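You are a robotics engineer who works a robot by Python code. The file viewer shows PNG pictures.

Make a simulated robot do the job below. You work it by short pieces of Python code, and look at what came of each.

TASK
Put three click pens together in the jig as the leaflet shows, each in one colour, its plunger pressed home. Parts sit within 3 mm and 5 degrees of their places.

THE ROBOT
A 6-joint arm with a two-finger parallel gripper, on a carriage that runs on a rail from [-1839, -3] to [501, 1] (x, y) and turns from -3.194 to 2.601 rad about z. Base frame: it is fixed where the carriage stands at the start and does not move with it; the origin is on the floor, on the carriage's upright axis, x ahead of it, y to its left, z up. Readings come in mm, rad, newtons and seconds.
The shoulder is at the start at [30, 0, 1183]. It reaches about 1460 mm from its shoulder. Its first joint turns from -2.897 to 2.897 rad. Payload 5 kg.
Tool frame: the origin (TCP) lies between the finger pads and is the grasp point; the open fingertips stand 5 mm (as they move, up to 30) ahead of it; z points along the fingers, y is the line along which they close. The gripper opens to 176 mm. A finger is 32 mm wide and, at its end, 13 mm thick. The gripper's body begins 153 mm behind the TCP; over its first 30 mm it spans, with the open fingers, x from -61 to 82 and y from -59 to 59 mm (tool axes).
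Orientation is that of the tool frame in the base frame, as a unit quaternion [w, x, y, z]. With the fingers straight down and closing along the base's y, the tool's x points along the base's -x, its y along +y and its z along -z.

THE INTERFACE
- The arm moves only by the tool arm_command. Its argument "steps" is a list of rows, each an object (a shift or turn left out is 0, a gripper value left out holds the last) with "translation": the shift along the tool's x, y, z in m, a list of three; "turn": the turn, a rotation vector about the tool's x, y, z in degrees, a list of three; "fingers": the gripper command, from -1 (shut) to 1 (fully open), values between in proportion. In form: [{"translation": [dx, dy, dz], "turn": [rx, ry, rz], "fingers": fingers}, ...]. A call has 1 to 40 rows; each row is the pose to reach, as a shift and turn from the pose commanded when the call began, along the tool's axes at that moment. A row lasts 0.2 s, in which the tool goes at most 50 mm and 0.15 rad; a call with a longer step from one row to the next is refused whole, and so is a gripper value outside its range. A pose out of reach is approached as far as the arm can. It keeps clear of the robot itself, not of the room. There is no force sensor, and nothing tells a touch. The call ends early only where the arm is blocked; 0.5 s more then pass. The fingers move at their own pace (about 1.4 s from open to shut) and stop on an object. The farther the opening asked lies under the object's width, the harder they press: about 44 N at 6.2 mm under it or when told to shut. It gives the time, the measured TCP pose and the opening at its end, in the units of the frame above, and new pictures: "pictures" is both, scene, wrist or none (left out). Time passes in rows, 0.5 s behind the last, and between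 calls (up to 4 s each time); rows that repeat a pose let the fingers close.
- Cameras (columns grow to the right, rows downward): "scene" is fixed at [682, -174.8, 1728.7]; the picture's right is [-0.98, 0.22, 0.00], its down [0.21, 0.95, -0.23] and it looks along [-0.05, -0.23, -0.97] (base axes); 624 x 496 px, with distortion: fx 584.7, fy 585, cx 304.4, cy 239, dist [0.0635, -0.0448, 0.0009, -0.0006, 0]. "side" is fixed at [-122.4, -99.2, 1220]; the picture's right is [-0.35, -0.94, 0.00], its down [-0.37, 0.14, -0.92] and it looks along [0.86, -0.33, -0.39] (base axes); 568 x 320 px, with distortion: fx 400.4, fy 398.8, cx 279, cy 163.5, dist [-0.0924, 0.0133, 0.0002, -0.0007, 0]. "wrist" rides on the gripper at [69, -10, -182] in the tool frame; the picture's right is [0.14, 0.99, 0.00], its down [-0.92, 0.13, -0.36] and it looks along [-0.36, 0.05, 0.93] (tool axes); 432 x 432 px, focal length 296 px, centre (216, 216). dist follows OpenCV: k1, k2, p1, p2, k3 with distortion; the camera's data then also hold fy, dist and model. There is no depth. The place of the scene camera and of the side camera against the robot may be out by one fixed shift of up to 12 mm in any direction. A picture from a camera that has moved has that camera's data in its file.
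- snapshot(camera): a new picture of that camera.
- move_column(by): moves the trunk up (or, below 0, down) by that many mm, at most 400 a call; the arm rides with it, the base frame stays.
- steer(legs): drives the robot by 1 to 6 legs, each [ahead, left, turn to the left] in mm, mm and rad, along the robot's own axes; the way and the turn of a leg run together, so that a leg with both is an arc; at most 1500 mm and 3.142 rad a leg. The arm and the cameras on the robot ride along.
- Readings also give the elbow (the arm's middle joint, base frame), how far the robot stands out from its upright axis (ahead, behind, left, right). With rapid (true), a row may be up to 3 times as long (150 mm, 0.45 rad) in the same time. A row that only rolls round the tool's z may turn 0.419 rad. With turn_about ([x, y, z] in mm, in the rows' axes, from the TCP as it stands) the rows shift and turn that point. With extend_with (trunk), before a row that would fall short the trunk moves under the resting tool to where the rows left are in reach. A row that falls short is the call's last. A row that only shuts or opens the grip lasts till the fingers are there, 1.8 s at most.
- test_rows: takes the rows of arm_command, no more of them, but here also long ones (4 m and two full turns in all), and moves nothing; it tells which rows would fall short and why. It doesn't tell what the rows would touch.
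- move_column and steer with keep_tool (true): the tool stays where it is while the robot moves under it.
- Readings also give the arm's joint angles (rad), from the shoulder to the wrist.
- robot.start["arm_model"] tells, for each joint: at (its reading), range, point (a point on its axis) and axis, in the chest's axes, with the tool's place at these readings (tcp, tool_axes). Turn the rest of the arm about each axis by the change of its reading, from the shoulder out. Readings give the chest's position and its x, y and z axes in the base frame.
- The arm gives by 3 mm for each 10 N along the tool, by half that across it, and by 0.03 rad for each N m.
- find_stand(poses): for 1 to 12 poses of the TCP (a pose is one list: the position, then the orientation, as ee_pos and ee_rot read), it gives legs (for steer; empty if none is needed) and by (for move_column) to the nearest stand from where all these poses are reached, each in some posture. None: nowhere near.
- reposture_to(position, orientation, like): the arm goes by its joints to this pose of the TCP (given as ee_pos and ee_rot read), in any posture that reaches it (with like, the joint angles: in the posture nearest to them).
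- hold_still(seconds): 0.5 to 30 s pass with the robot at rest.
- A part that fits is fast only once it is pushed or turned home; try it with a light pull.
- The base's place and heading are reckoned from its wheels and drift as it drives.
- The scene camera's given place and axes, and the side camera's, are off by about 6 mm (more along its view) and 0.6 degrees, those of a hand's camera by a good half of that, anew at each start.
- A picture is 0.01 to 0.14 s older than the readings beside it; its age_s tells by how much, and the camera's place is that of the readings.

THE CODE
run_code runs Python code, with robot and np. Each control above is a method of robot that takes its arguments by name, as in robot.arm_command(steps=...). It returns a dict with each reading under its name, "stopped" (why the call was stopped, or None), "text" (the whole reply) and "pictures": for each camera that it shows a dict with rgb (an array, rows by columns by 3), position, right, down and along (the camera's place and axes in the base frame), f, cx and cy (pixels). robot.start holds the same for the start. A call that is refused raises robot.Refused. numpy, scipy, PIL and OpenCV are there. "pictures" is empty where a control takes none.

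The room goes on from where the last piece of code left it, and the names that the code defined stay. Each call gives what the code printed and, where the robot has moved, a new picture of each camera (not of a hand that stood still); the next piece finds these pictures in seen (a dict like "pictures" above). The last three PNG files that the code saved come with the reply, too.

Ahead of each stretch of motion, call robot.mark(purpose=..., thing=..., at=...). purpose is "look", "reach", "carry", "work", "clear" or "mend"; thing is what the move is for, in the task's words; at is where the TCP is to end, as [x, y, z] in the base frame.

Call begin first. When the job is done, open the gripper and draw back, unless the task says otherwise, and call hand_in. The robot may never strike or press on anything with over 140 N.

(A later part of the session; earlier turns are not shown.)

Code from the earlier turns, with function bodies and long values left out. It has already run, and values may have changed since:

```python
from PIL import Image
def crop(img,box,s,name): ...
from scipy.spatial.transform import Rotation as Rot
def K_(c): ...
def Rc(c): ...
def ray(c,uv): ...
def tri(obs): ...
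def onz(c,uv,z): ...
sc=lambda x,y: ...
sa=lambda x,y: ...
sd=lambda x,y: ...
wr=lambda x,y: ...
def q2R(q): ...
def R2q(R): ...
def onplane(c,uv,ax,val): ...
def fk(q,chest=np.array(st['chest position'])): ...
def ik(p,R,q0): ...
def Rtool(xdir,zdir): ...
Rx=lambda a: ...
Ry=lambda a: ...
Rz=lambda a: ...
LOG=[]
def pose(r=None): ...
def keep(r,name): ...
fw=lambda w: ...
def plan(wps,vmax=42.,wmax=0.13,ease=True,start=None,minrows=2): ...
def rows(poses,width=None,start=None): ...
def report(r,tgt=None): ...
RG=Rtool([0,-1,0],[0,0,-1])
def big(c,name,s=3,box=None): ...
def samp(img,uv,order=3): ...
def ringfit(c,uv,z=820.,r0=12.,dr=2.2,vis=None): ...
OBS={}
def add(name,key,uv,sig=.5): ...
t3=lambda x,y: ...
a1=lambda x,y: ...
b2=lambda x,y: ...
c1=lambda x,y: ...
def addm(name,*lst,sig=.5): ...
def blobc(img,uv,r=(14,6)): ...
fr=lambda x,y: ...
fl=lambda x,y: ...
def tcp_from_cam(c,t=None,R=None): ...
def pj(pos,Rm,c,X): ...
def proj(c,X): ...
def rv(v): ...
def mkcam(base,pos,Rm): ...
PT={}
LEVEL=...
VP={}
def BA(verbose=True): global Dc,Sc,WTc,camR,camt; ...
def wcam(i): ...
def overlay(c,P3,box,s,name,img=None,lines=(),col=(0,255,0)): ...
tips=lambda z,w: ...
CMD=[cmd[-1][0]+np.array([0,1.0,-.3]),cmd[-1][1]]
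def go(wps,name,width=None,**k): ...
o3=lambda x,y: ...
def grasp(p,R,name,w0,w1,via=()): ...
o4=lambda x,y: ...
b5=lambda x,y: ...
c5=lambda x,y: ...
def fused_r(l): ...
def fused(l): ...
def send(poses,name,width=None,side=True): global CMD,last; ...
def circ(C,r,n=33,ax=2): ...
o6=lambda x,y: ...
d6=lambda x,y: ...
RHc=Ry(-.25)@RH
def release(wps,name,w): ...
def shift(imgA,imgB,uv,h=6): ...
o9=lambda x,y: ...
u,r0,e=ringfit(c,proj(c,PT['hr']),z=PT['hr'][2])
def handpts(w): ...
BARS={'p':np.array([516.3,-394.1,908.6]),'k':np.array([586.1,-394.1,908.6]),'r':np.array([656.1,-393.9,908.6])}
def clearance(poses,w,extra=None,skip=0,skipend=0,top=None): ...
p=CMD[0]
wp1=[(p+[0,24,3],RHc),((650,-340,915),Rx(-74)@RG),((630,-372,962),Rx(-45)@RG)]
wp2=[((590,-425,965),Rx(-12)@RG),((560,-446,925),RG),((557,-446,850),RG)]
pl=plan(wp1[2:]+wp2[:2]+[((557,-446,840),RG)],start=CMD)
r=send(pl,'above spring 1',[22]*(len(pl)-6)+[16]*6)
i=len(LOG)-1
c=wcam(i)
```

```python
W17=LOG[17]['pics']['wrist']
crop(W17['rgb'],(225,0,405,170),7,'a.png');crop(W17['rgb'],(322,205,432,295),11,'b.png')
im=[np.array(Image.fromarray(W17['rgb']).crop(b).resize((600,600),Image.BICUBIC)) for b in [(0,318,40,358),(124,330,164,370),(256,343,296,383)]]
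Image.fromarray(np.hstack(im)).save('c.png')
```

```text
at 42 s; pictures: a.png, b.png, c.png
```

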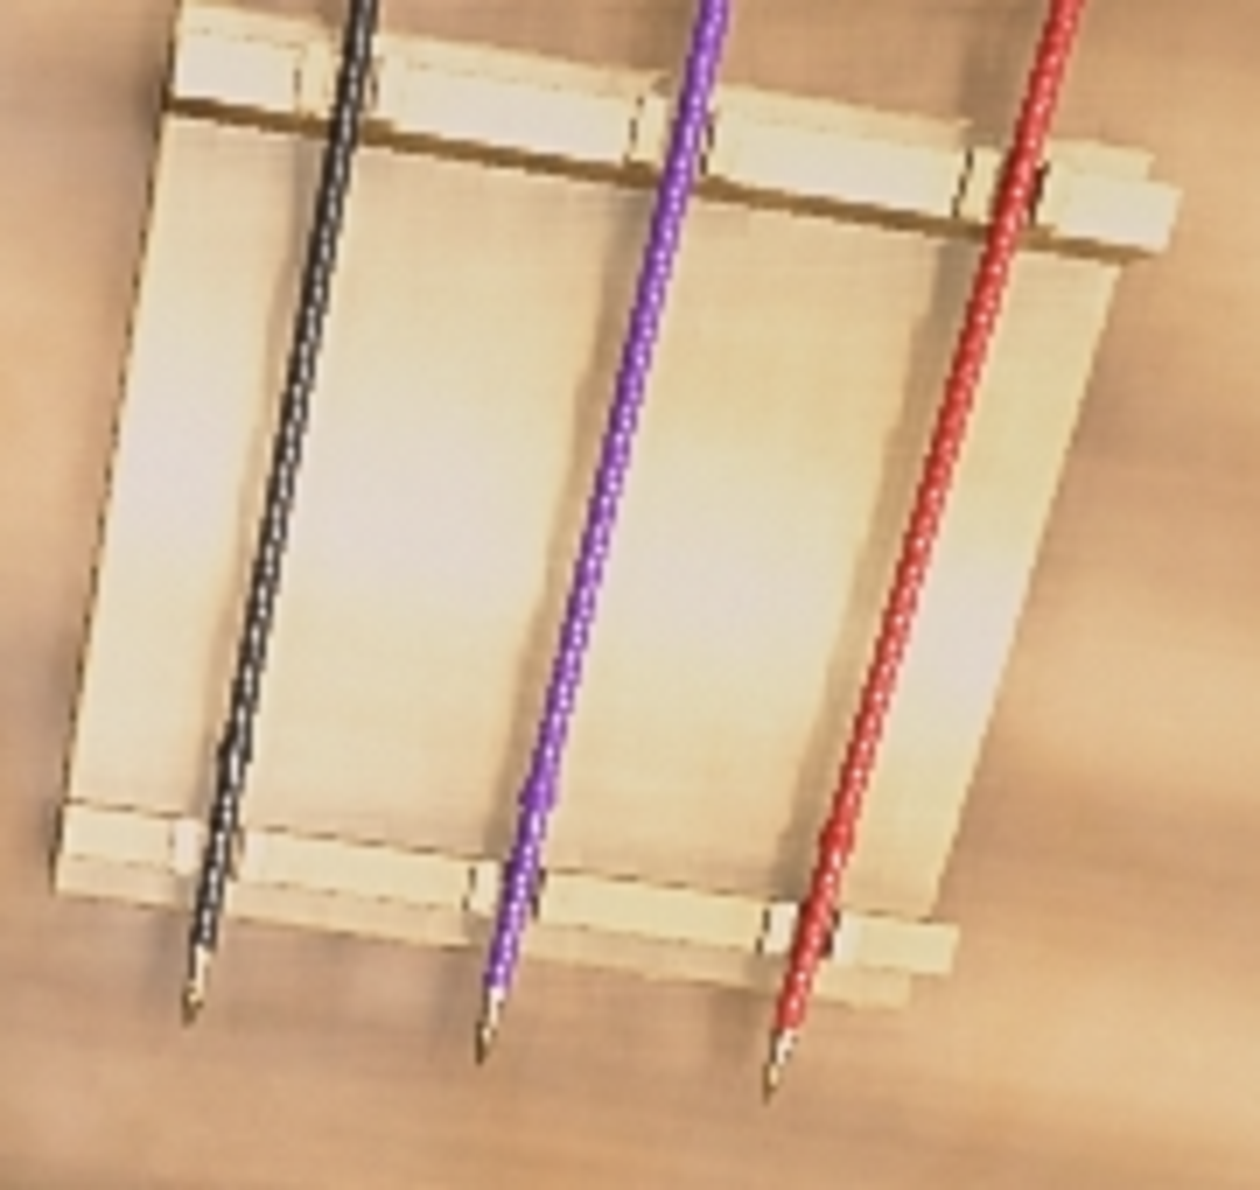

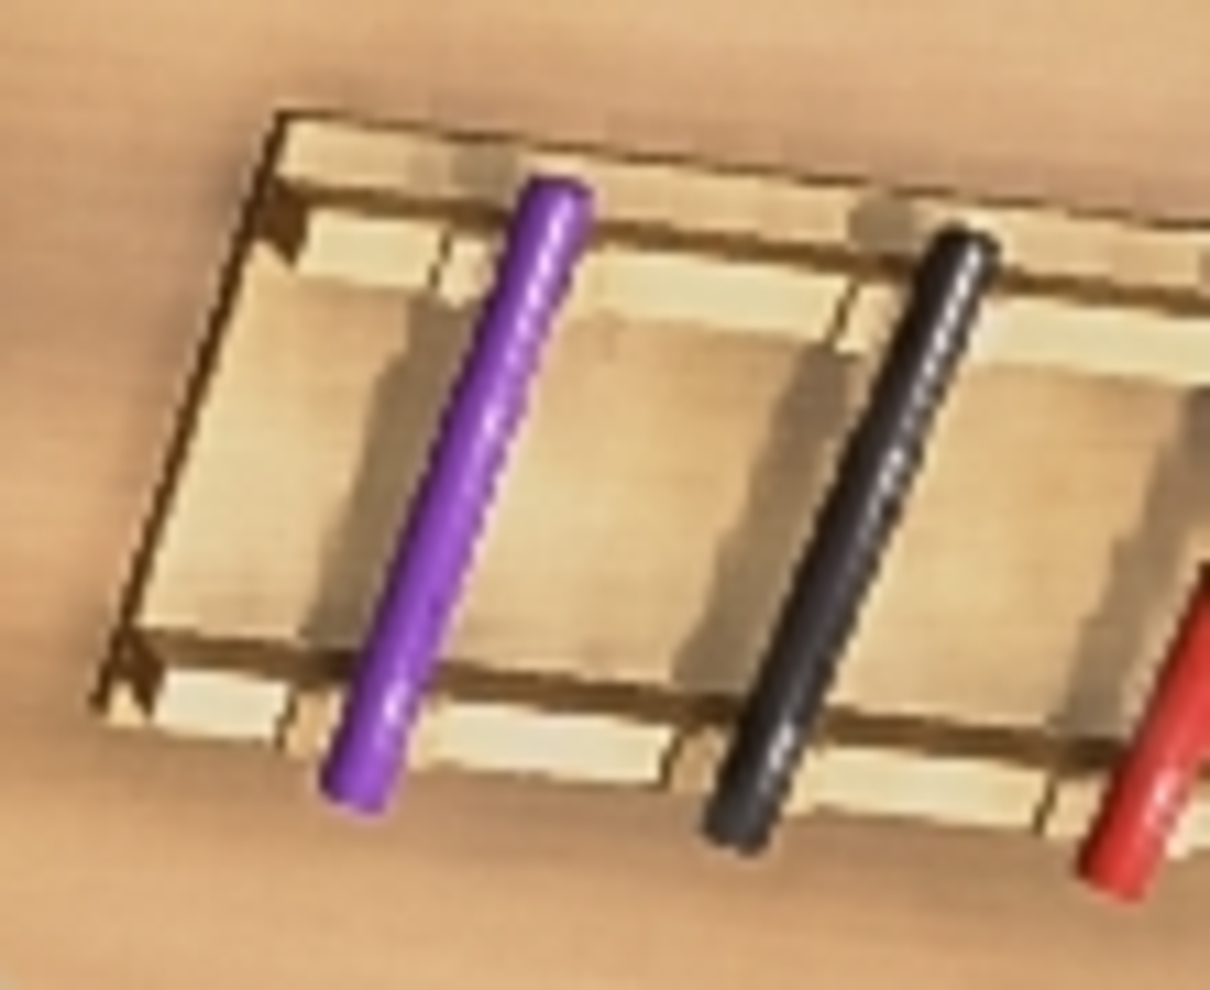

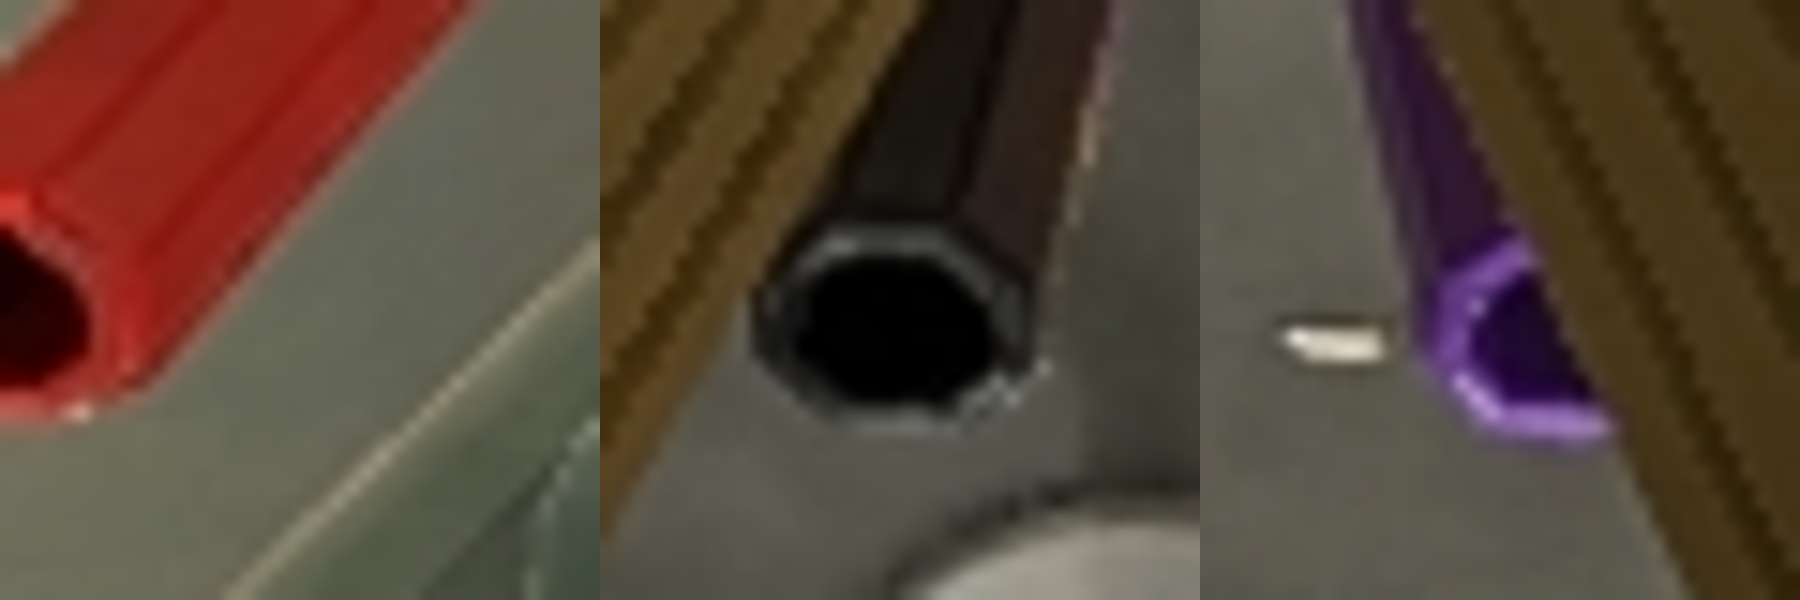

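```python
a17=lambda x,y:(225+x/7-.5,y/7-.5); b17=lambda x,y:(322+x/11-.5,205+y/11-.5); o17=lambda x,y:(170+x/10-.5,140+y/10-.5); s16=lambda x,y:(285+x/10-.5,175+y/10-.5)
for n,uv,s in [('rk_tip',a17(189,1025),.4),('rp_tip',a17(481,1064),.4),('rr_tip',a17(767,1104),.4),('pp_a',b17(556,188),.5),('pp_b',b17(355,800),.5),('pk_a',b17(963,240),.5),('pk_b',b17(733,843),.5),('pr_b',b17(1111,888),.5),
  ('s1_bot',o17(451,436),.5),('s1_top',o17(451,498),.5),('s2_bot',o17(906,364),.5),('s2_top',o17(943,436),.5),('pl_bl',t3(79,78),.5),('pl_fl',t3(87,200),.5),('pl_br',t3(519,144),.5),('pl_fr',t3(514,262),.5),('j_bl',t3(122,637),.5),('j_bl0',t3(215,579),.7)]: add(n,17,uv,s)
addm('mk',(17,(124+296/15-.5,330+326/15-.5)),('S',s16(631,331)),sig=.3);addm('mk',('D',d6(403,328)),(15,t3(976,443)),sig=.6)
addm('mp',('S',s16(1099,229)),sig=.3);addm('mp',('D',d6(528,443)),(8,t3(769,512)),(15,t3(1270,483)),(17,(256+365/15-.5,343+345/15-.5)),sig=.6)
addm('mr',('S',s16(156,436)),sig=.3);addm('mr',(17,(-10/15-.5,318+305/15-.5)),sig=1.)
LEVEL.append(['mk','mp','mr']);LEVEL.append(['s1_top','s2_top','s3_top'])
for i_,n in [(14,'hp'),(15,'hp'),(11,'hr')]:
    c=wcam(i_);u,r0,e=ringfit(c,proj(c,PT[n]),z=PT[n][2]);print(i_,n,u-proj(c,PT[n]),r0,e);add(n,i_,u,.4)
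def fused(l):
    p,R=fused_r(l)
    if l.get('contact'): return p,R
    return .2*p+.8*(l['cmd'][0]+OFF),Rot.from_matrix([R,l['cmd'][1]]).mean(weights=[.7,.3]).as_matrix()
E=np.array([fused_r(l)[0]-l['cmd'][0] for l in LOG]);OFF=E.mean(0);print('offset',OFF,E.std(0))
BA(0)
for n in PT:
    if n[0] in 'smrph' and not n.startswith('pl'): print(n,PT[n])
for v in VP: print(v,VP[v][0]-LOG[v]['cmd'][0],np.degrees(Rot.from_matrix(VP[v][1]@LOG[v]['cmd'][1].T).as_rotvec()))
```

```text
14 hp [0.6  0.05] 12.25264639267216 0.15376746099629637
15 hp [ 0.94 -0.38] 12.250836688668066 0.166070437244455
11 hr [ 0.5  -0.04] 12.228101947217318 0.16159369333864007
offset [ 0.37 -0.68  0.19] [0.6  0.62 0.6 ]
cost 74.9 n 370 wrist [-1.7   1.08  0.9  -0.21  0.03 -0.71] [0.39 0.25 0.31 0.14 0.08 0.08] 
scene [12.55 -2.01 -8.67  0.47  0.42 -0.28] side [ 8.91 -0.56 -2.15  0.23  0.51  0.01] 
extra [ 17.57  28.88 -16.44  17.68  30.43 -66.57  15.95  88.99   3.95  16.16  90.94 -35.11]
hk [ 586.31 -394.27  812.71]
hp [ 516.32 -394.29  812.67]
hr [ 656.31 -394.21  812.67]
pp_a [ 411.46 -433.21  775.6 ]
pp_b [ 411.24 -374.21  775.72]
pk_a [ 376.59 -432.92  775.56]
pk_b [ 376.55 -374.9   775.8 ]
pr_a [ 340.93 -432.92  775.6 ]
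pr_b [ 341.49 -374.85  775.84]
rk_top [ 531.99 -598.95  773.85]
rp_top [ 496.68 -598.83  773.88]
rr_top [ 461.63 -598.78  773.87]
s3_top [ 367.6  -526.28  784.6 ]
s3_bot [ 367.8  -524.28  760.64]
rk_tip [ 531.42 -484.79  773.9 ]
rp_tip [ 496.31 -484.87  773.94]
rr_tip [ 461.24 -484.63  773.85]
s2_top [ 517.35 -457.57  784.58]
s2_bot [ 517.19 -457.87  760.65]
s1_top [ 557.02 -446.82  784.55]
s1_bot [ 556.96 -445.89  760.63]
mk [ 585.88 -394.84  908.9 ]
mp [ 516.42 -394.54  908.89]
mr [ 655.95 -394.56  908.95]
0 [ 0.21 -0.36  0.22] [0.05 0.   0.01]
1 [ 0.29 -0.23  0.01] [0.26 0.02 0.19]
2 [ 0.24 -0.58 -0.04] [0.06 0.04 0.1 ]
3 [ 0.15 -1.02  0.23] [-0.09  0.04 -0.07]
4 [ 0.74 -1.01  0.16] [ 0.07  0.08 -0.07]
5 [ 0.49 -0.51 -0.21] [ 0.05 -0.3   0.16]
6 [ 0.38 -0.41  0.22] [-0.01  0.23  0.24]
8 [ 0.11 -0.62  0.46] [ 0.02  0.02 -0.03]
9 [ 0.2  -0.55  0.14] [-0.06  0.09 -0.02]
10 [ 0.3  -0.68  0.37] [-0.12 -0.13  0.04]
11 [ 0.25 -0.62 -0.02] [-0.01  0.11 -0.07]
13 [ 0.13 -0.5   0.81] [-0.12  0.02  0.07]
14 [ 0.54 -0.53  0.54] [-0.1  -0.14  0.03]
15 [ 0.97 -0.81  0.14] [-0.06 -0.09 -0.02]
17 [ 0.33 -1.56 -0.11] [0.04 0.09 0.05]
at 42 s; pictures: none, as the robot has not moved
```

```python
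for l in LOG: l['cmd']=[l['cmd'][0]+OFF,l['cmd'][1]]
CMD=[CMD[0]+OFF,CMD[1]];OFF=np.zeros(3)
r=grasp((557.0,-446.3,801.5),RG,'grip spring 1',16,0.)
i=len(LOG)-1;c=wcam(i)
overlay(c,[PT['s1_bot']],(170,150,270,240),12,'a.png')
```

```text
[18] grip spring 1 t=43.5 p=[ 557.03 -446.51  801.46] w=3.9 stop=None q=[ 0.7   0.86  0.    2.01  0.    0.28 -2.28] chest=1183.3
     err=[ 0.03 -0.21 -0.04] rot=[ 0.1   0.01 -0.02]
at 44 s; pictures: scene, wrist, side, a.png
```

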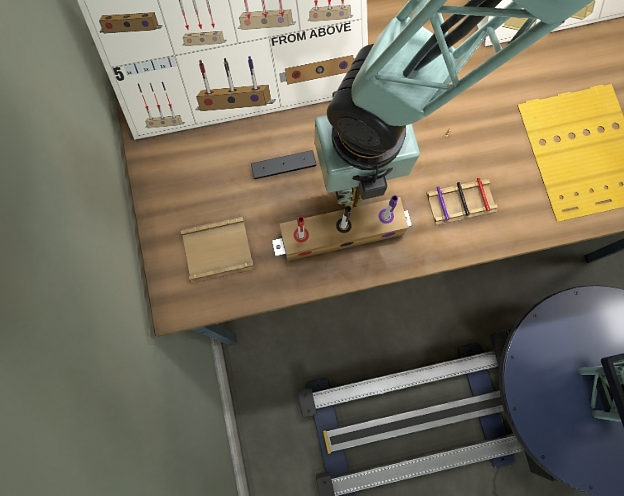

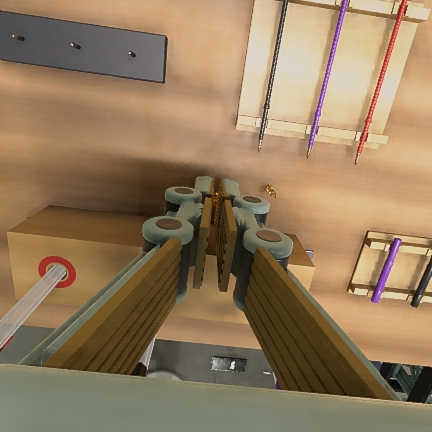

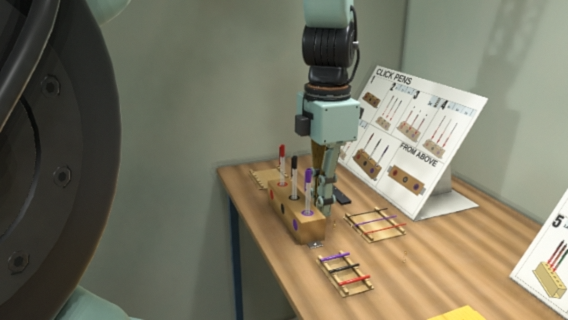

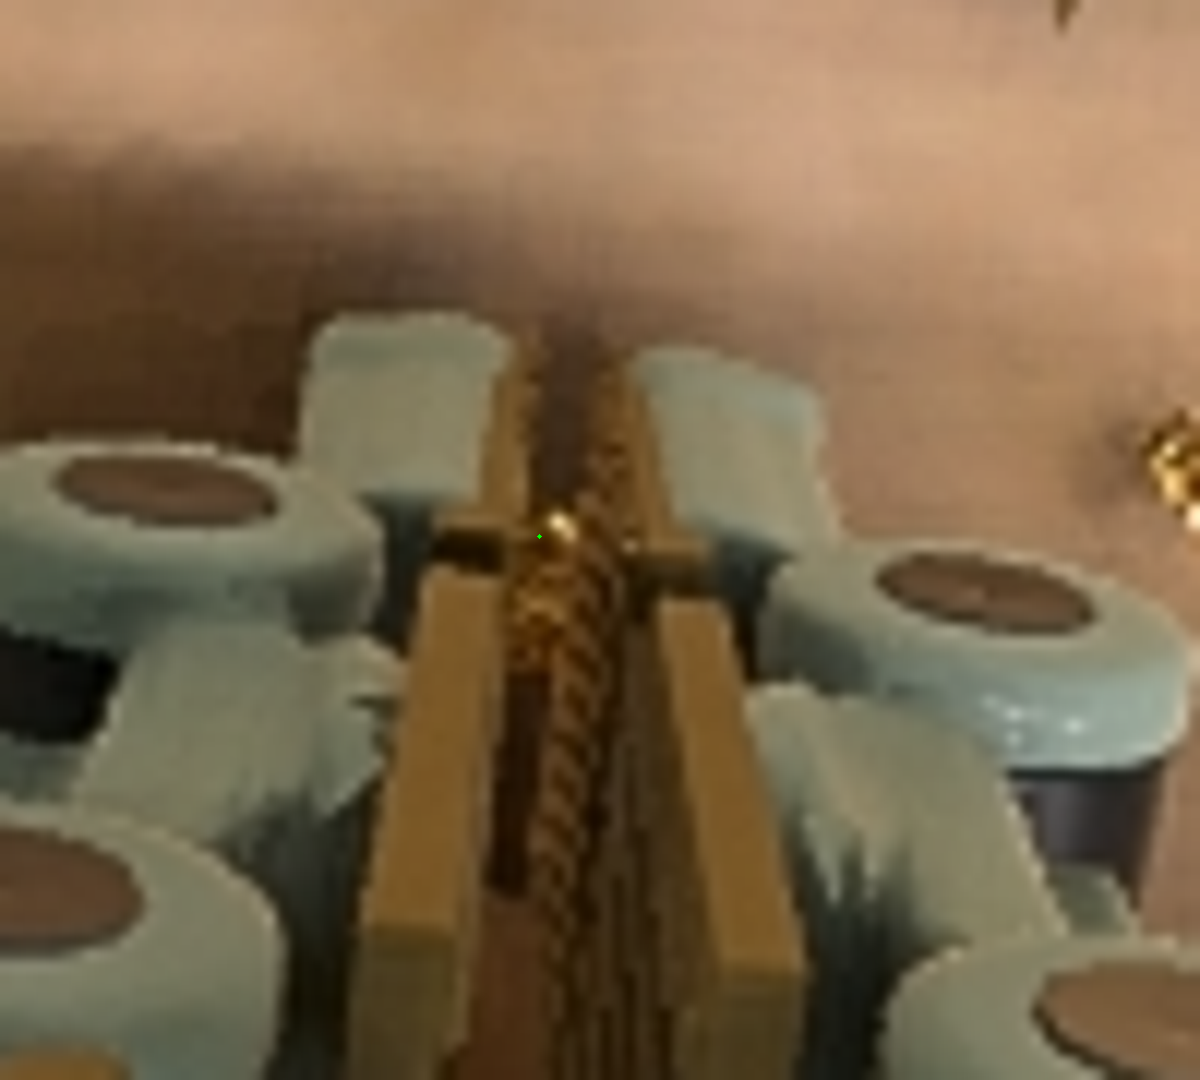

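```python
robot.mark(purpose='carry',thing='spring',at=[656,-394.5,940])
spr=np.array([[0,0,z] for z in np.arange(28,42.)])
pl=plan([((559,-448,850),RG),((615,-442,945),RG),((648,-408,964),RG),((656,-394.5,954.5),RG)],start=CMD);print(len(pl),clearance(pl,4,spr,skipend=1))
r=send(pl,'spring 1 over red barrel')
def show_spring(k):
    i=len(LOG)-1;c=wcam(i);m=PT['m'+k];p,R=CMD
    overlay(c,[m,p+R@[0,0,40.9]],(190,160,245,215),20,'a.png',lines=[circ(m,4.85)])
    Dn=dict(Dc,rgb=LOG[i]['pics']['side']['rgb']);u=proj(Dn,m).astype(int)
    overlay(Dn,[m,p+R@[0,0,40.9]],(u[0]-25,u[1]-30,u[0]+25,u[1]+22),20,'b.png')
show_spring('r')
```

```text
8 {'p': (26.9, 0), 'k': (26.7, 3), 'r': (13.7, 6), 'jig': (6.5, 0), 'table': (4.0, 0), 'leaflet': (159.9, 0)}
[19] spring 1 over red barrel t=45.6 p=[ 654.94 -393.72  954.2 ] w=3.9 stop=None q=[ 0.56  0.69  0.    1.88 -0.    0.58 -2.13] chest=1183.3
     err=[-1.06  0.78 -0.3 ] rot=[-0.    0.16  0.02]
at 46 s; pictures: scene, wrist, side, a.png, b.png
```

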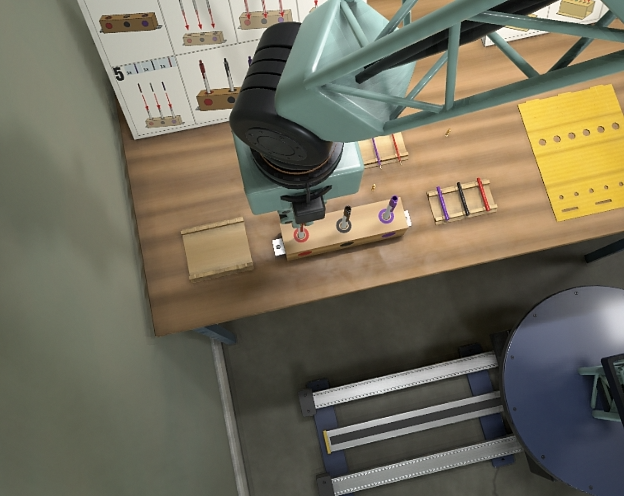

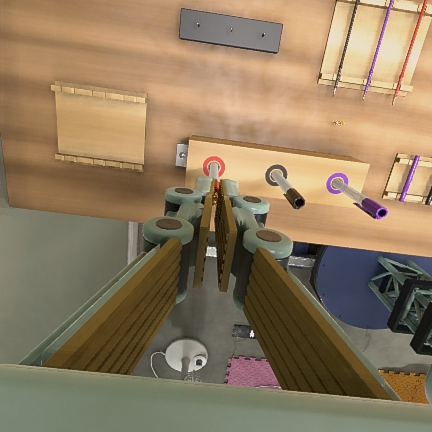

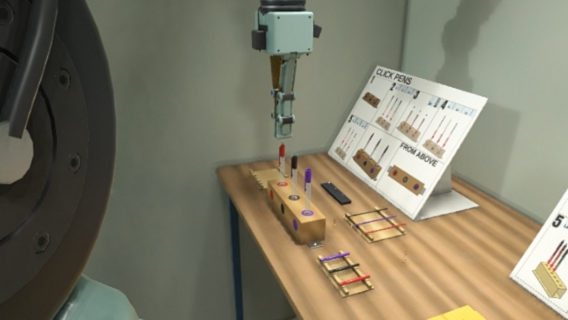

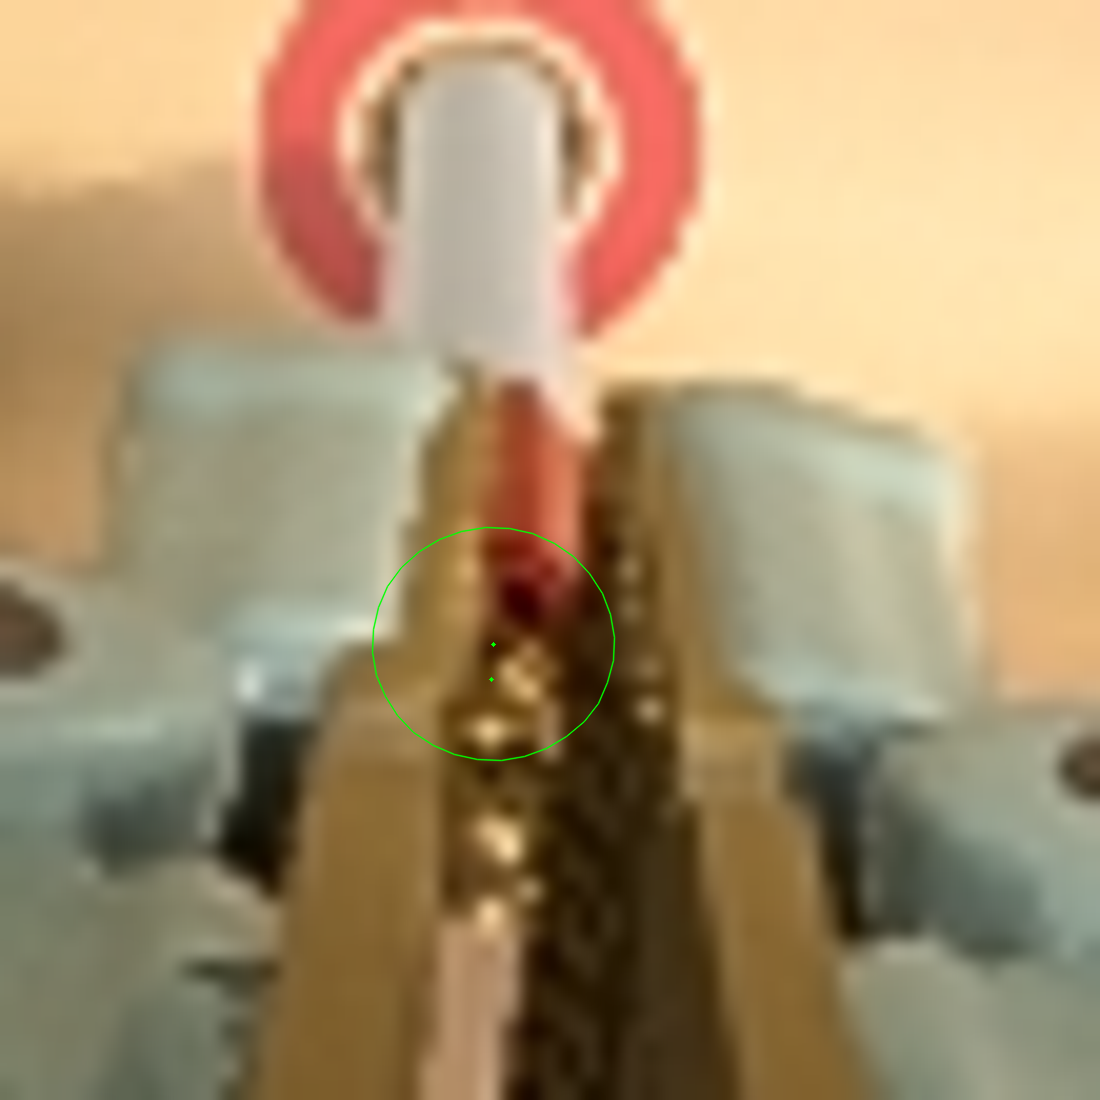

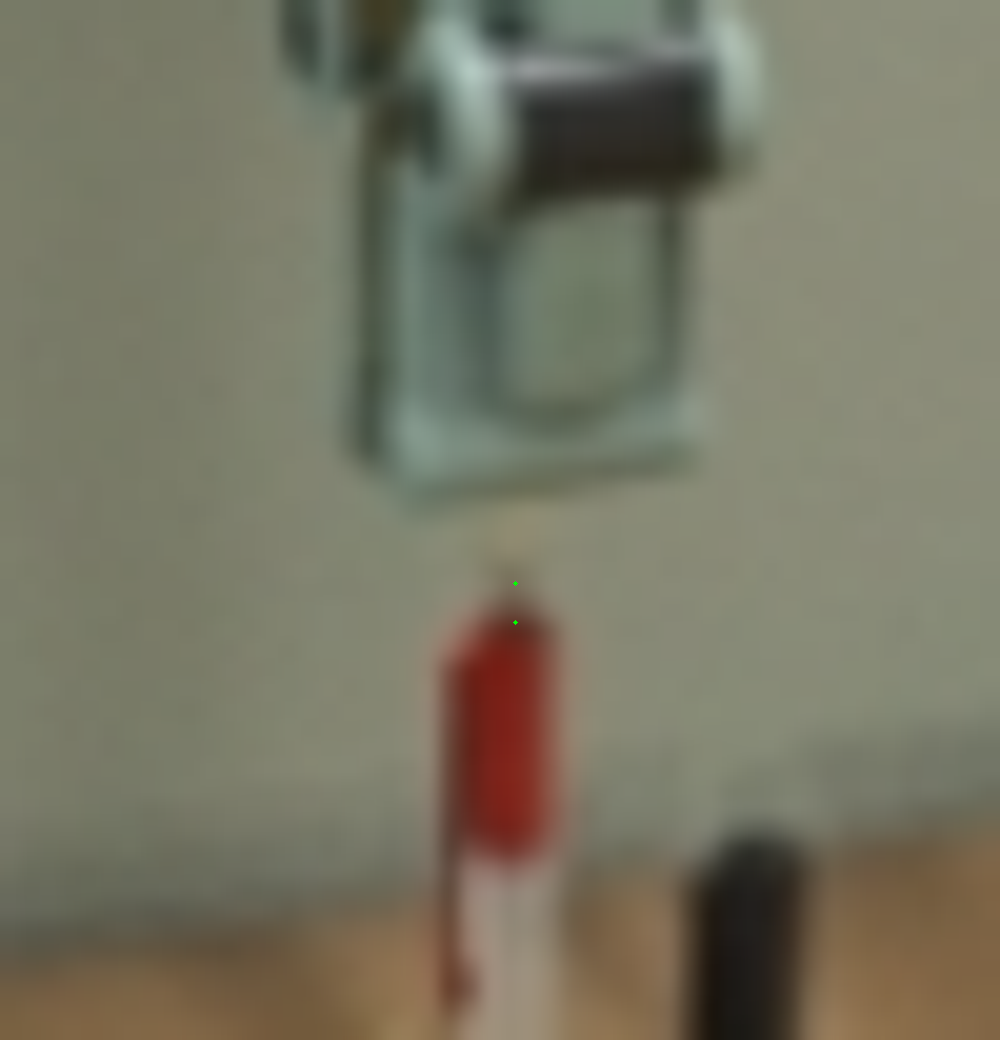

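```python
def darkc(img,uv,r=5):
    u,v=uv;g=np.linspace(-r,r,int(8*r)+1);U,V=np.meshgrid(u+g,v+g);I=samp(img,np.stack([U,V],-1)).max(-1)
    m=(U-u)**2+(V-v)**2<=r*r;lo=I[m].min();hi=np.percentile(I[m],75);w=np.clip((hi*.6+lo*.4-I)/(hi-lo)*4,0,1)*m
    return np.array([(w*U).sum(),(w*V).sum()])/w.sum()
def addrings(i,names,sig=.25):
    c=wcam(i)
    for n in names:
        u,r0,e=ringfit(c,proj(c,PT[n]),z=PT[n][2]);print(i,n,u-proj(c,PT[n]),round(r0,2),round(e,2));add(n,i,u,sig)
addrings(19,['hk','hp'])
c=wcam(19)
overlay(c,[PT['mk'],PT['mp']],(255,155,400,230),9,'a.png',lines=[circ(PT['mk'],4.85),circ(PT['mp'],4.85),circ(PT['hk'],12),circ(PT['hp'],12)])
overlay(WTc,[],(195,175,235,215),25,'b.png',img=c['rgb'],lines=[circ(np.array([0,0,z]),2.25) for z in (17,40.9)])
overlay(WTc,[],(195,175,235,215),25,'c.png',img=LOG[18]['pics']['wrist']['rgb'],lines=[circ(np.array([0,0,z]),2.25) for z in (17,40.9)])
```

```text
19 hk [-0.4  -0.19] 12.28 0.19
19 hp [-0.29 -0.21] 12.26 0.16
at 46 s; pictures: a.png, b.png, c.png
```

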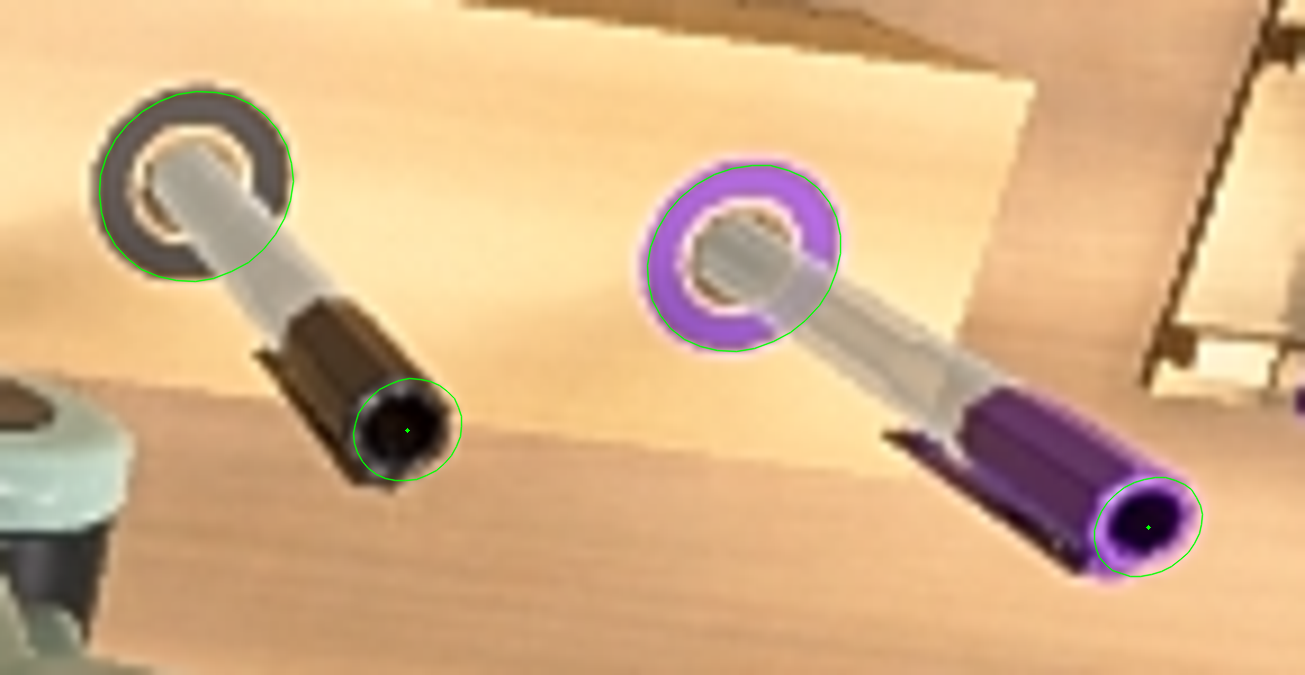

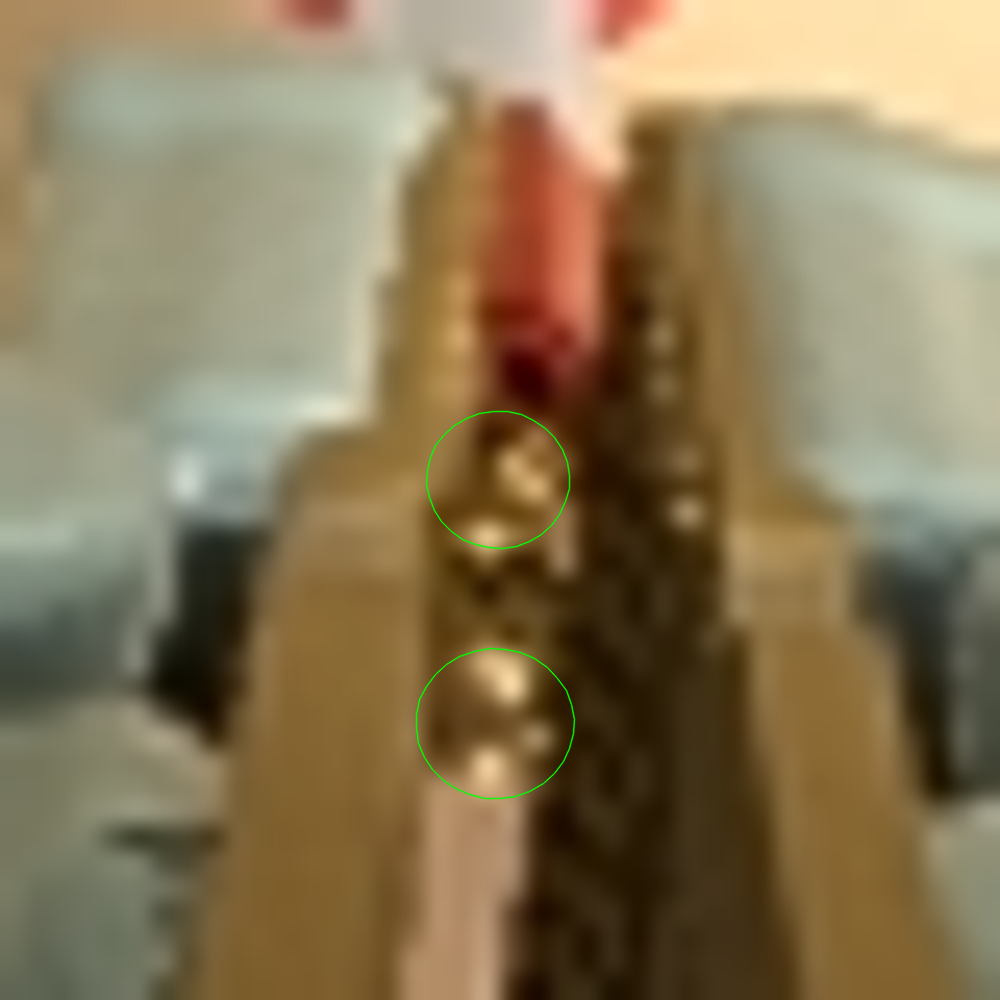

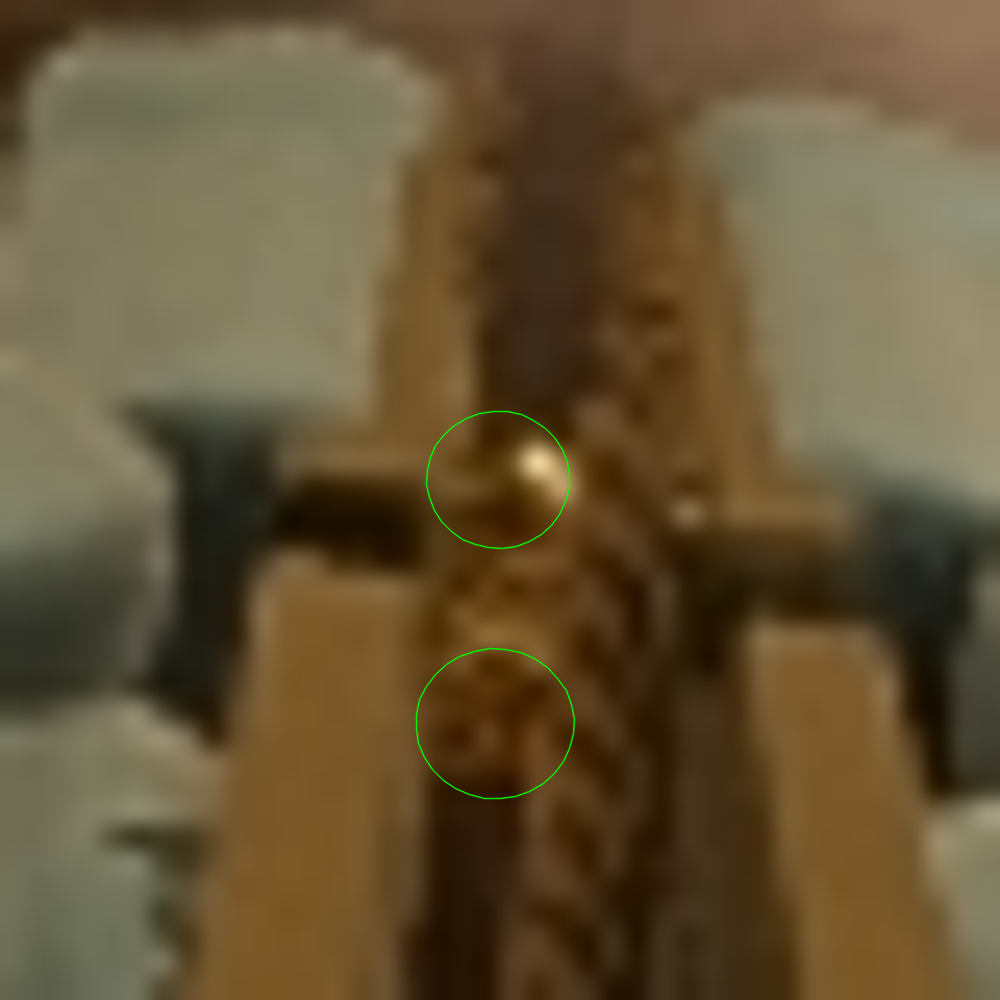

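```python
o19=lambda x,y:(255+x/9-.5,155+y/9-.5)
add('mk',19,darkc(c['rgb'],o19(404,428),5.5),.25);add('mp',19,darkc(c['rgb'],o19(1145,523),5.5),.25);add('j_br',19,o19(1035,80),.4)
r=go([((656.1,-394.6,939.5),RG)],'spring 1 in red mouth',vmax=8)
Dn=dict(Dc,rgb=r['pictures']['side']['rgb']);u=proj(Dn,PT['mr']).astype(int);overlay(Dn,[],(u[0]-25,u[1]-30,u[0]+25,u[1]+22),14,'b.png')
overlay(WTc,[],(195,175,235,215),18,'a.png',img=r['pictures']['wrist']['rgb'],lines=[circ(np.array([0,0,z]),2.25) for z in (17,40.9)])
```

```text
[20] spring 1 in red mouth t=46.4 p=[ 656.04 -395.35  939.  ] w=3.9 stop=None q=[ 0.56  0.7   0.    1.89  0.    0.55 -2.14] chest=1183.3
     err=[-0.06 -0.75 -0.5 ] rot=[ 0.14 -0.01  0.  ]
at 46 s; pictures: scene, wrist, side, b.png, a.png
```

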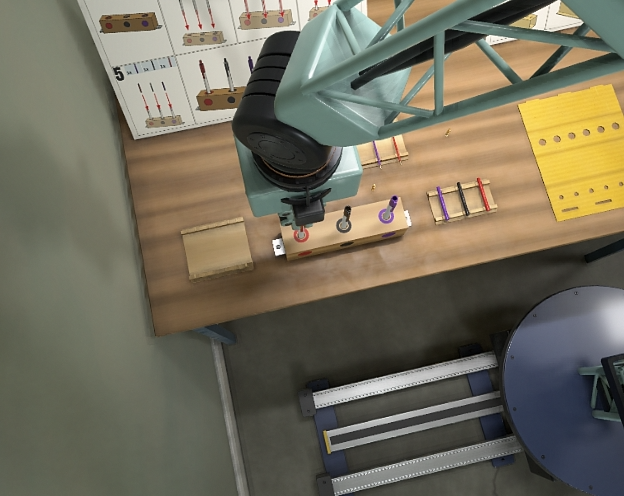

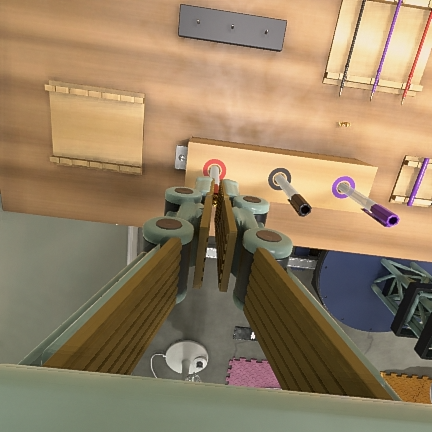

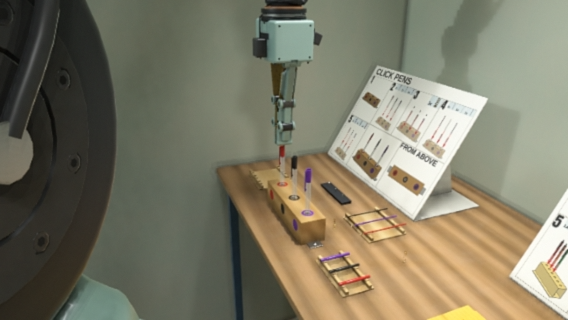

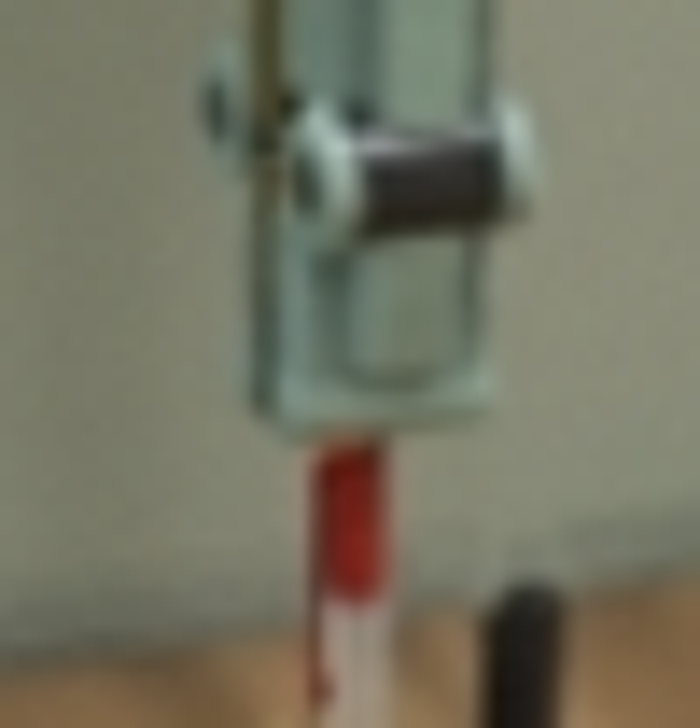

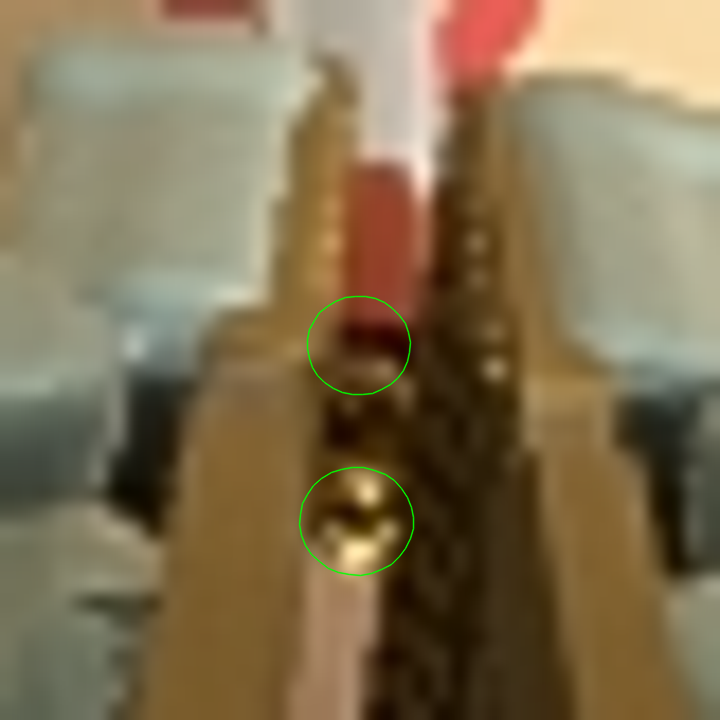

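```python
robot.mark(purpose='clear',thing='spring',at=[650,-402,955])
p=CMD[0]
r=release([(p+[0,0,8],RG),((650,-402,956),RG)],'spring 1 dropped',16)
big(r['pictures']['wrist'],'a.png',14,(180,150,250,220))
big(r['pictures']['side'],'b.png',9,(250,120,370,240))
```

```text
[21] spring 1 dropped t=47.7 p=[ 649.59 -401.98  955.62] w=15.9 stop=None q=[ 0.58  0.68  0.    1.88  0.01  0.57 -2.15] chest=1183.3
     err=[-0.41  0.02 -0.38] rot=[ 0.19 -0.11  0.03]
at 48 s; pictures: scene, wrist, side, a.png, b.png
```

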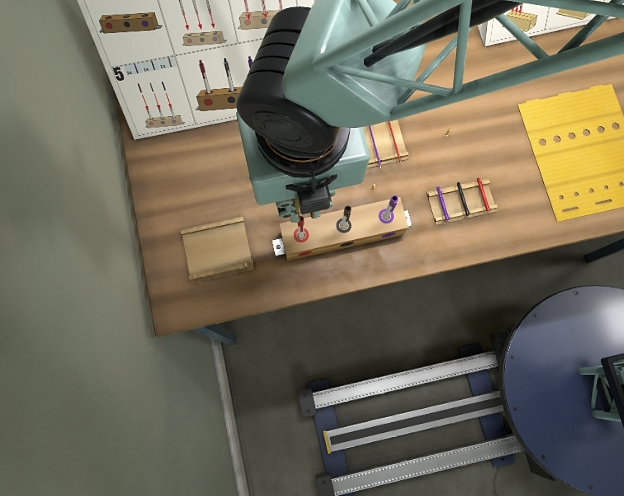

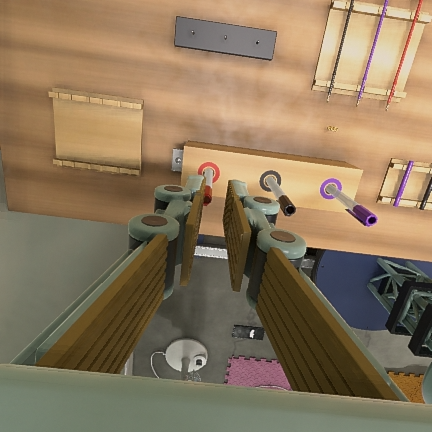

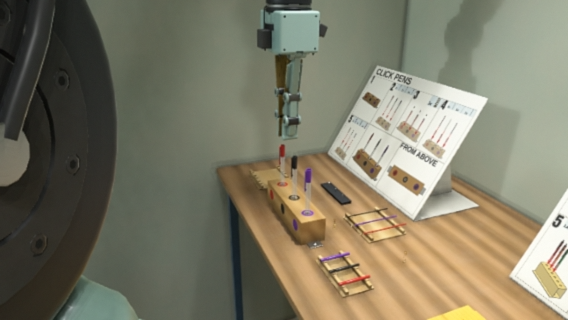

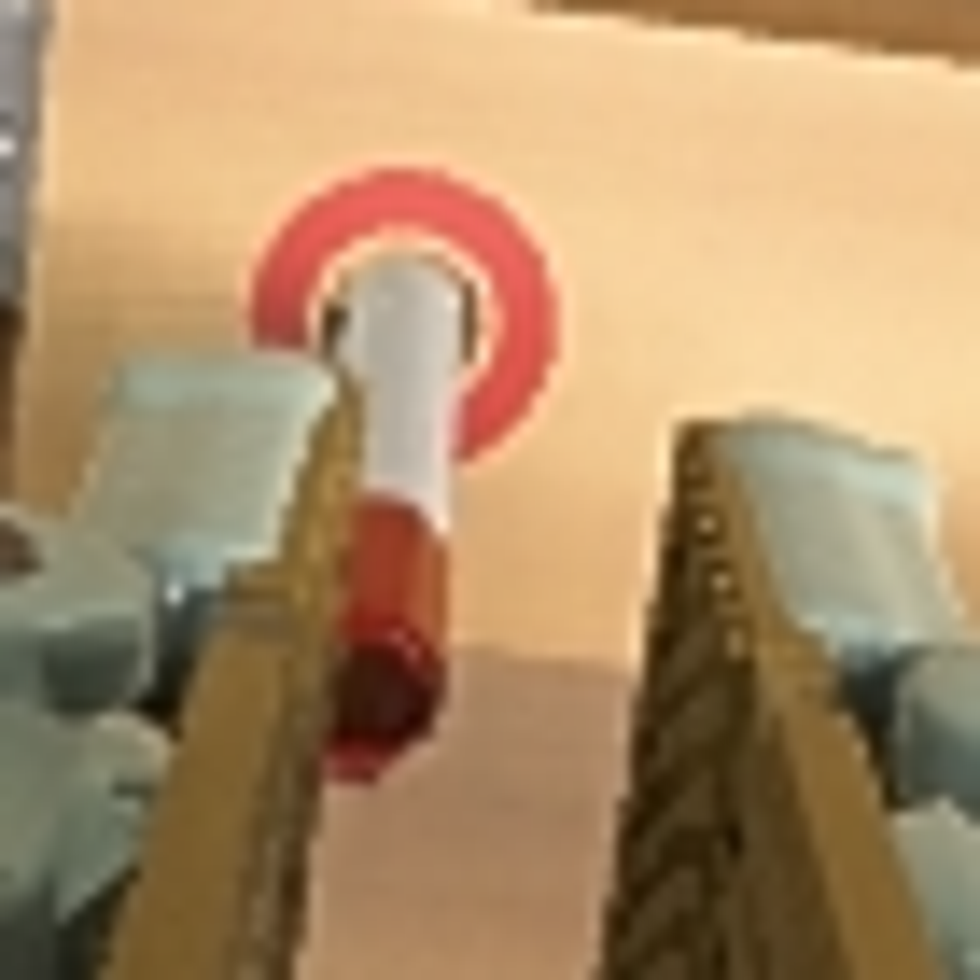

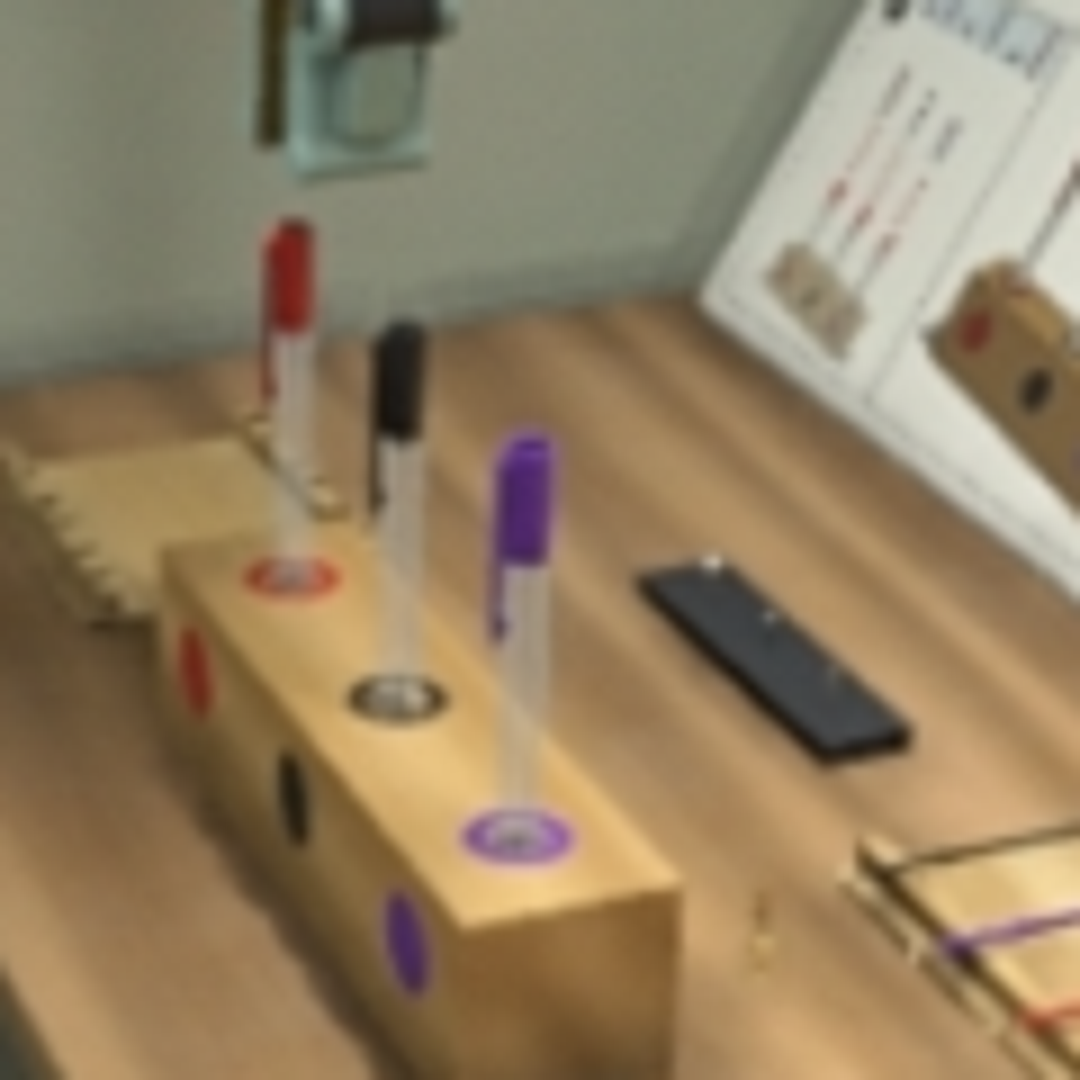

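```python
BA(0);print([ (n,PT[n]) for n in ('mr','mk','mp','s2_top','s2_bot')])
s=(PT['s2_top']+PT['s2_bot'])/2;g=np.array([s[0],s[1],801.5])
robot.mark(purpose='reach',thing='spring',at=g.tolist())
via=[((600,-445,945),RG),((525,-457.5,870),RG),((g[0],g[1],828),RG)]
print(clearance(plan(via+[(g,RG)],start=CMD),16))
r=grasp(g,RG,'grip spring 2',16,0.,via=via)
overlay(WTc,[],(195,175,235,215),18,'a.png',img=r['pictures']['wrist']['rgb'],lines=[circ(np.array([0,0,z]),2.25) for z in (17,40.9)])
```

```text
cost 76.4 n 380 wrist [-1.7   1.09  0.92 -0.2   0.03 -0.71] [0.39 0.24 0.3  0.13 0.08 0.08] 
scene [12.71 -1.8  -8.82  0.45  0.41 -0.27] side [ 8.96 -0.59 -2.25  0.22  0.51  0.01] 
extra [ 17.57  28.86 -16.52  17.69  30.41 -66.62  15.94  88.96   3.91  16.16  90.9  -35.14]
[('mr', array([ 656.03, -394.51,  908.88])), ('mk', array([ 585.99, -394.66,  908.78])), ('mp', array([ 516.4 , -394.66,  908.84])), ('s2_top', array([ 517.4 , -457.55,  784.56])), ('s2_bot', array([ 517.24, -457.85,  760.65]))]
{'p': (35.4, 3), 'k': (24.9, 1), 'r': (19.3, 1), 'jig': (17.7, 7), 'table': (13.5, 7), 'leaflet': (147.9, 7)}
[22] grip spring 2 t=50.4 p=[ 516.86 -457.35  800.54] w=4.2 stop=None q=[ 0.75  0.84  0.    2.06  0.01  0.24 -2.33] chest=1183.3
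     err=[-0.46  0.36 -0.96] rot=[ 0.17 -0.01  0.13]
at 50 s; pictures: scene, wrist, side, a.png
```

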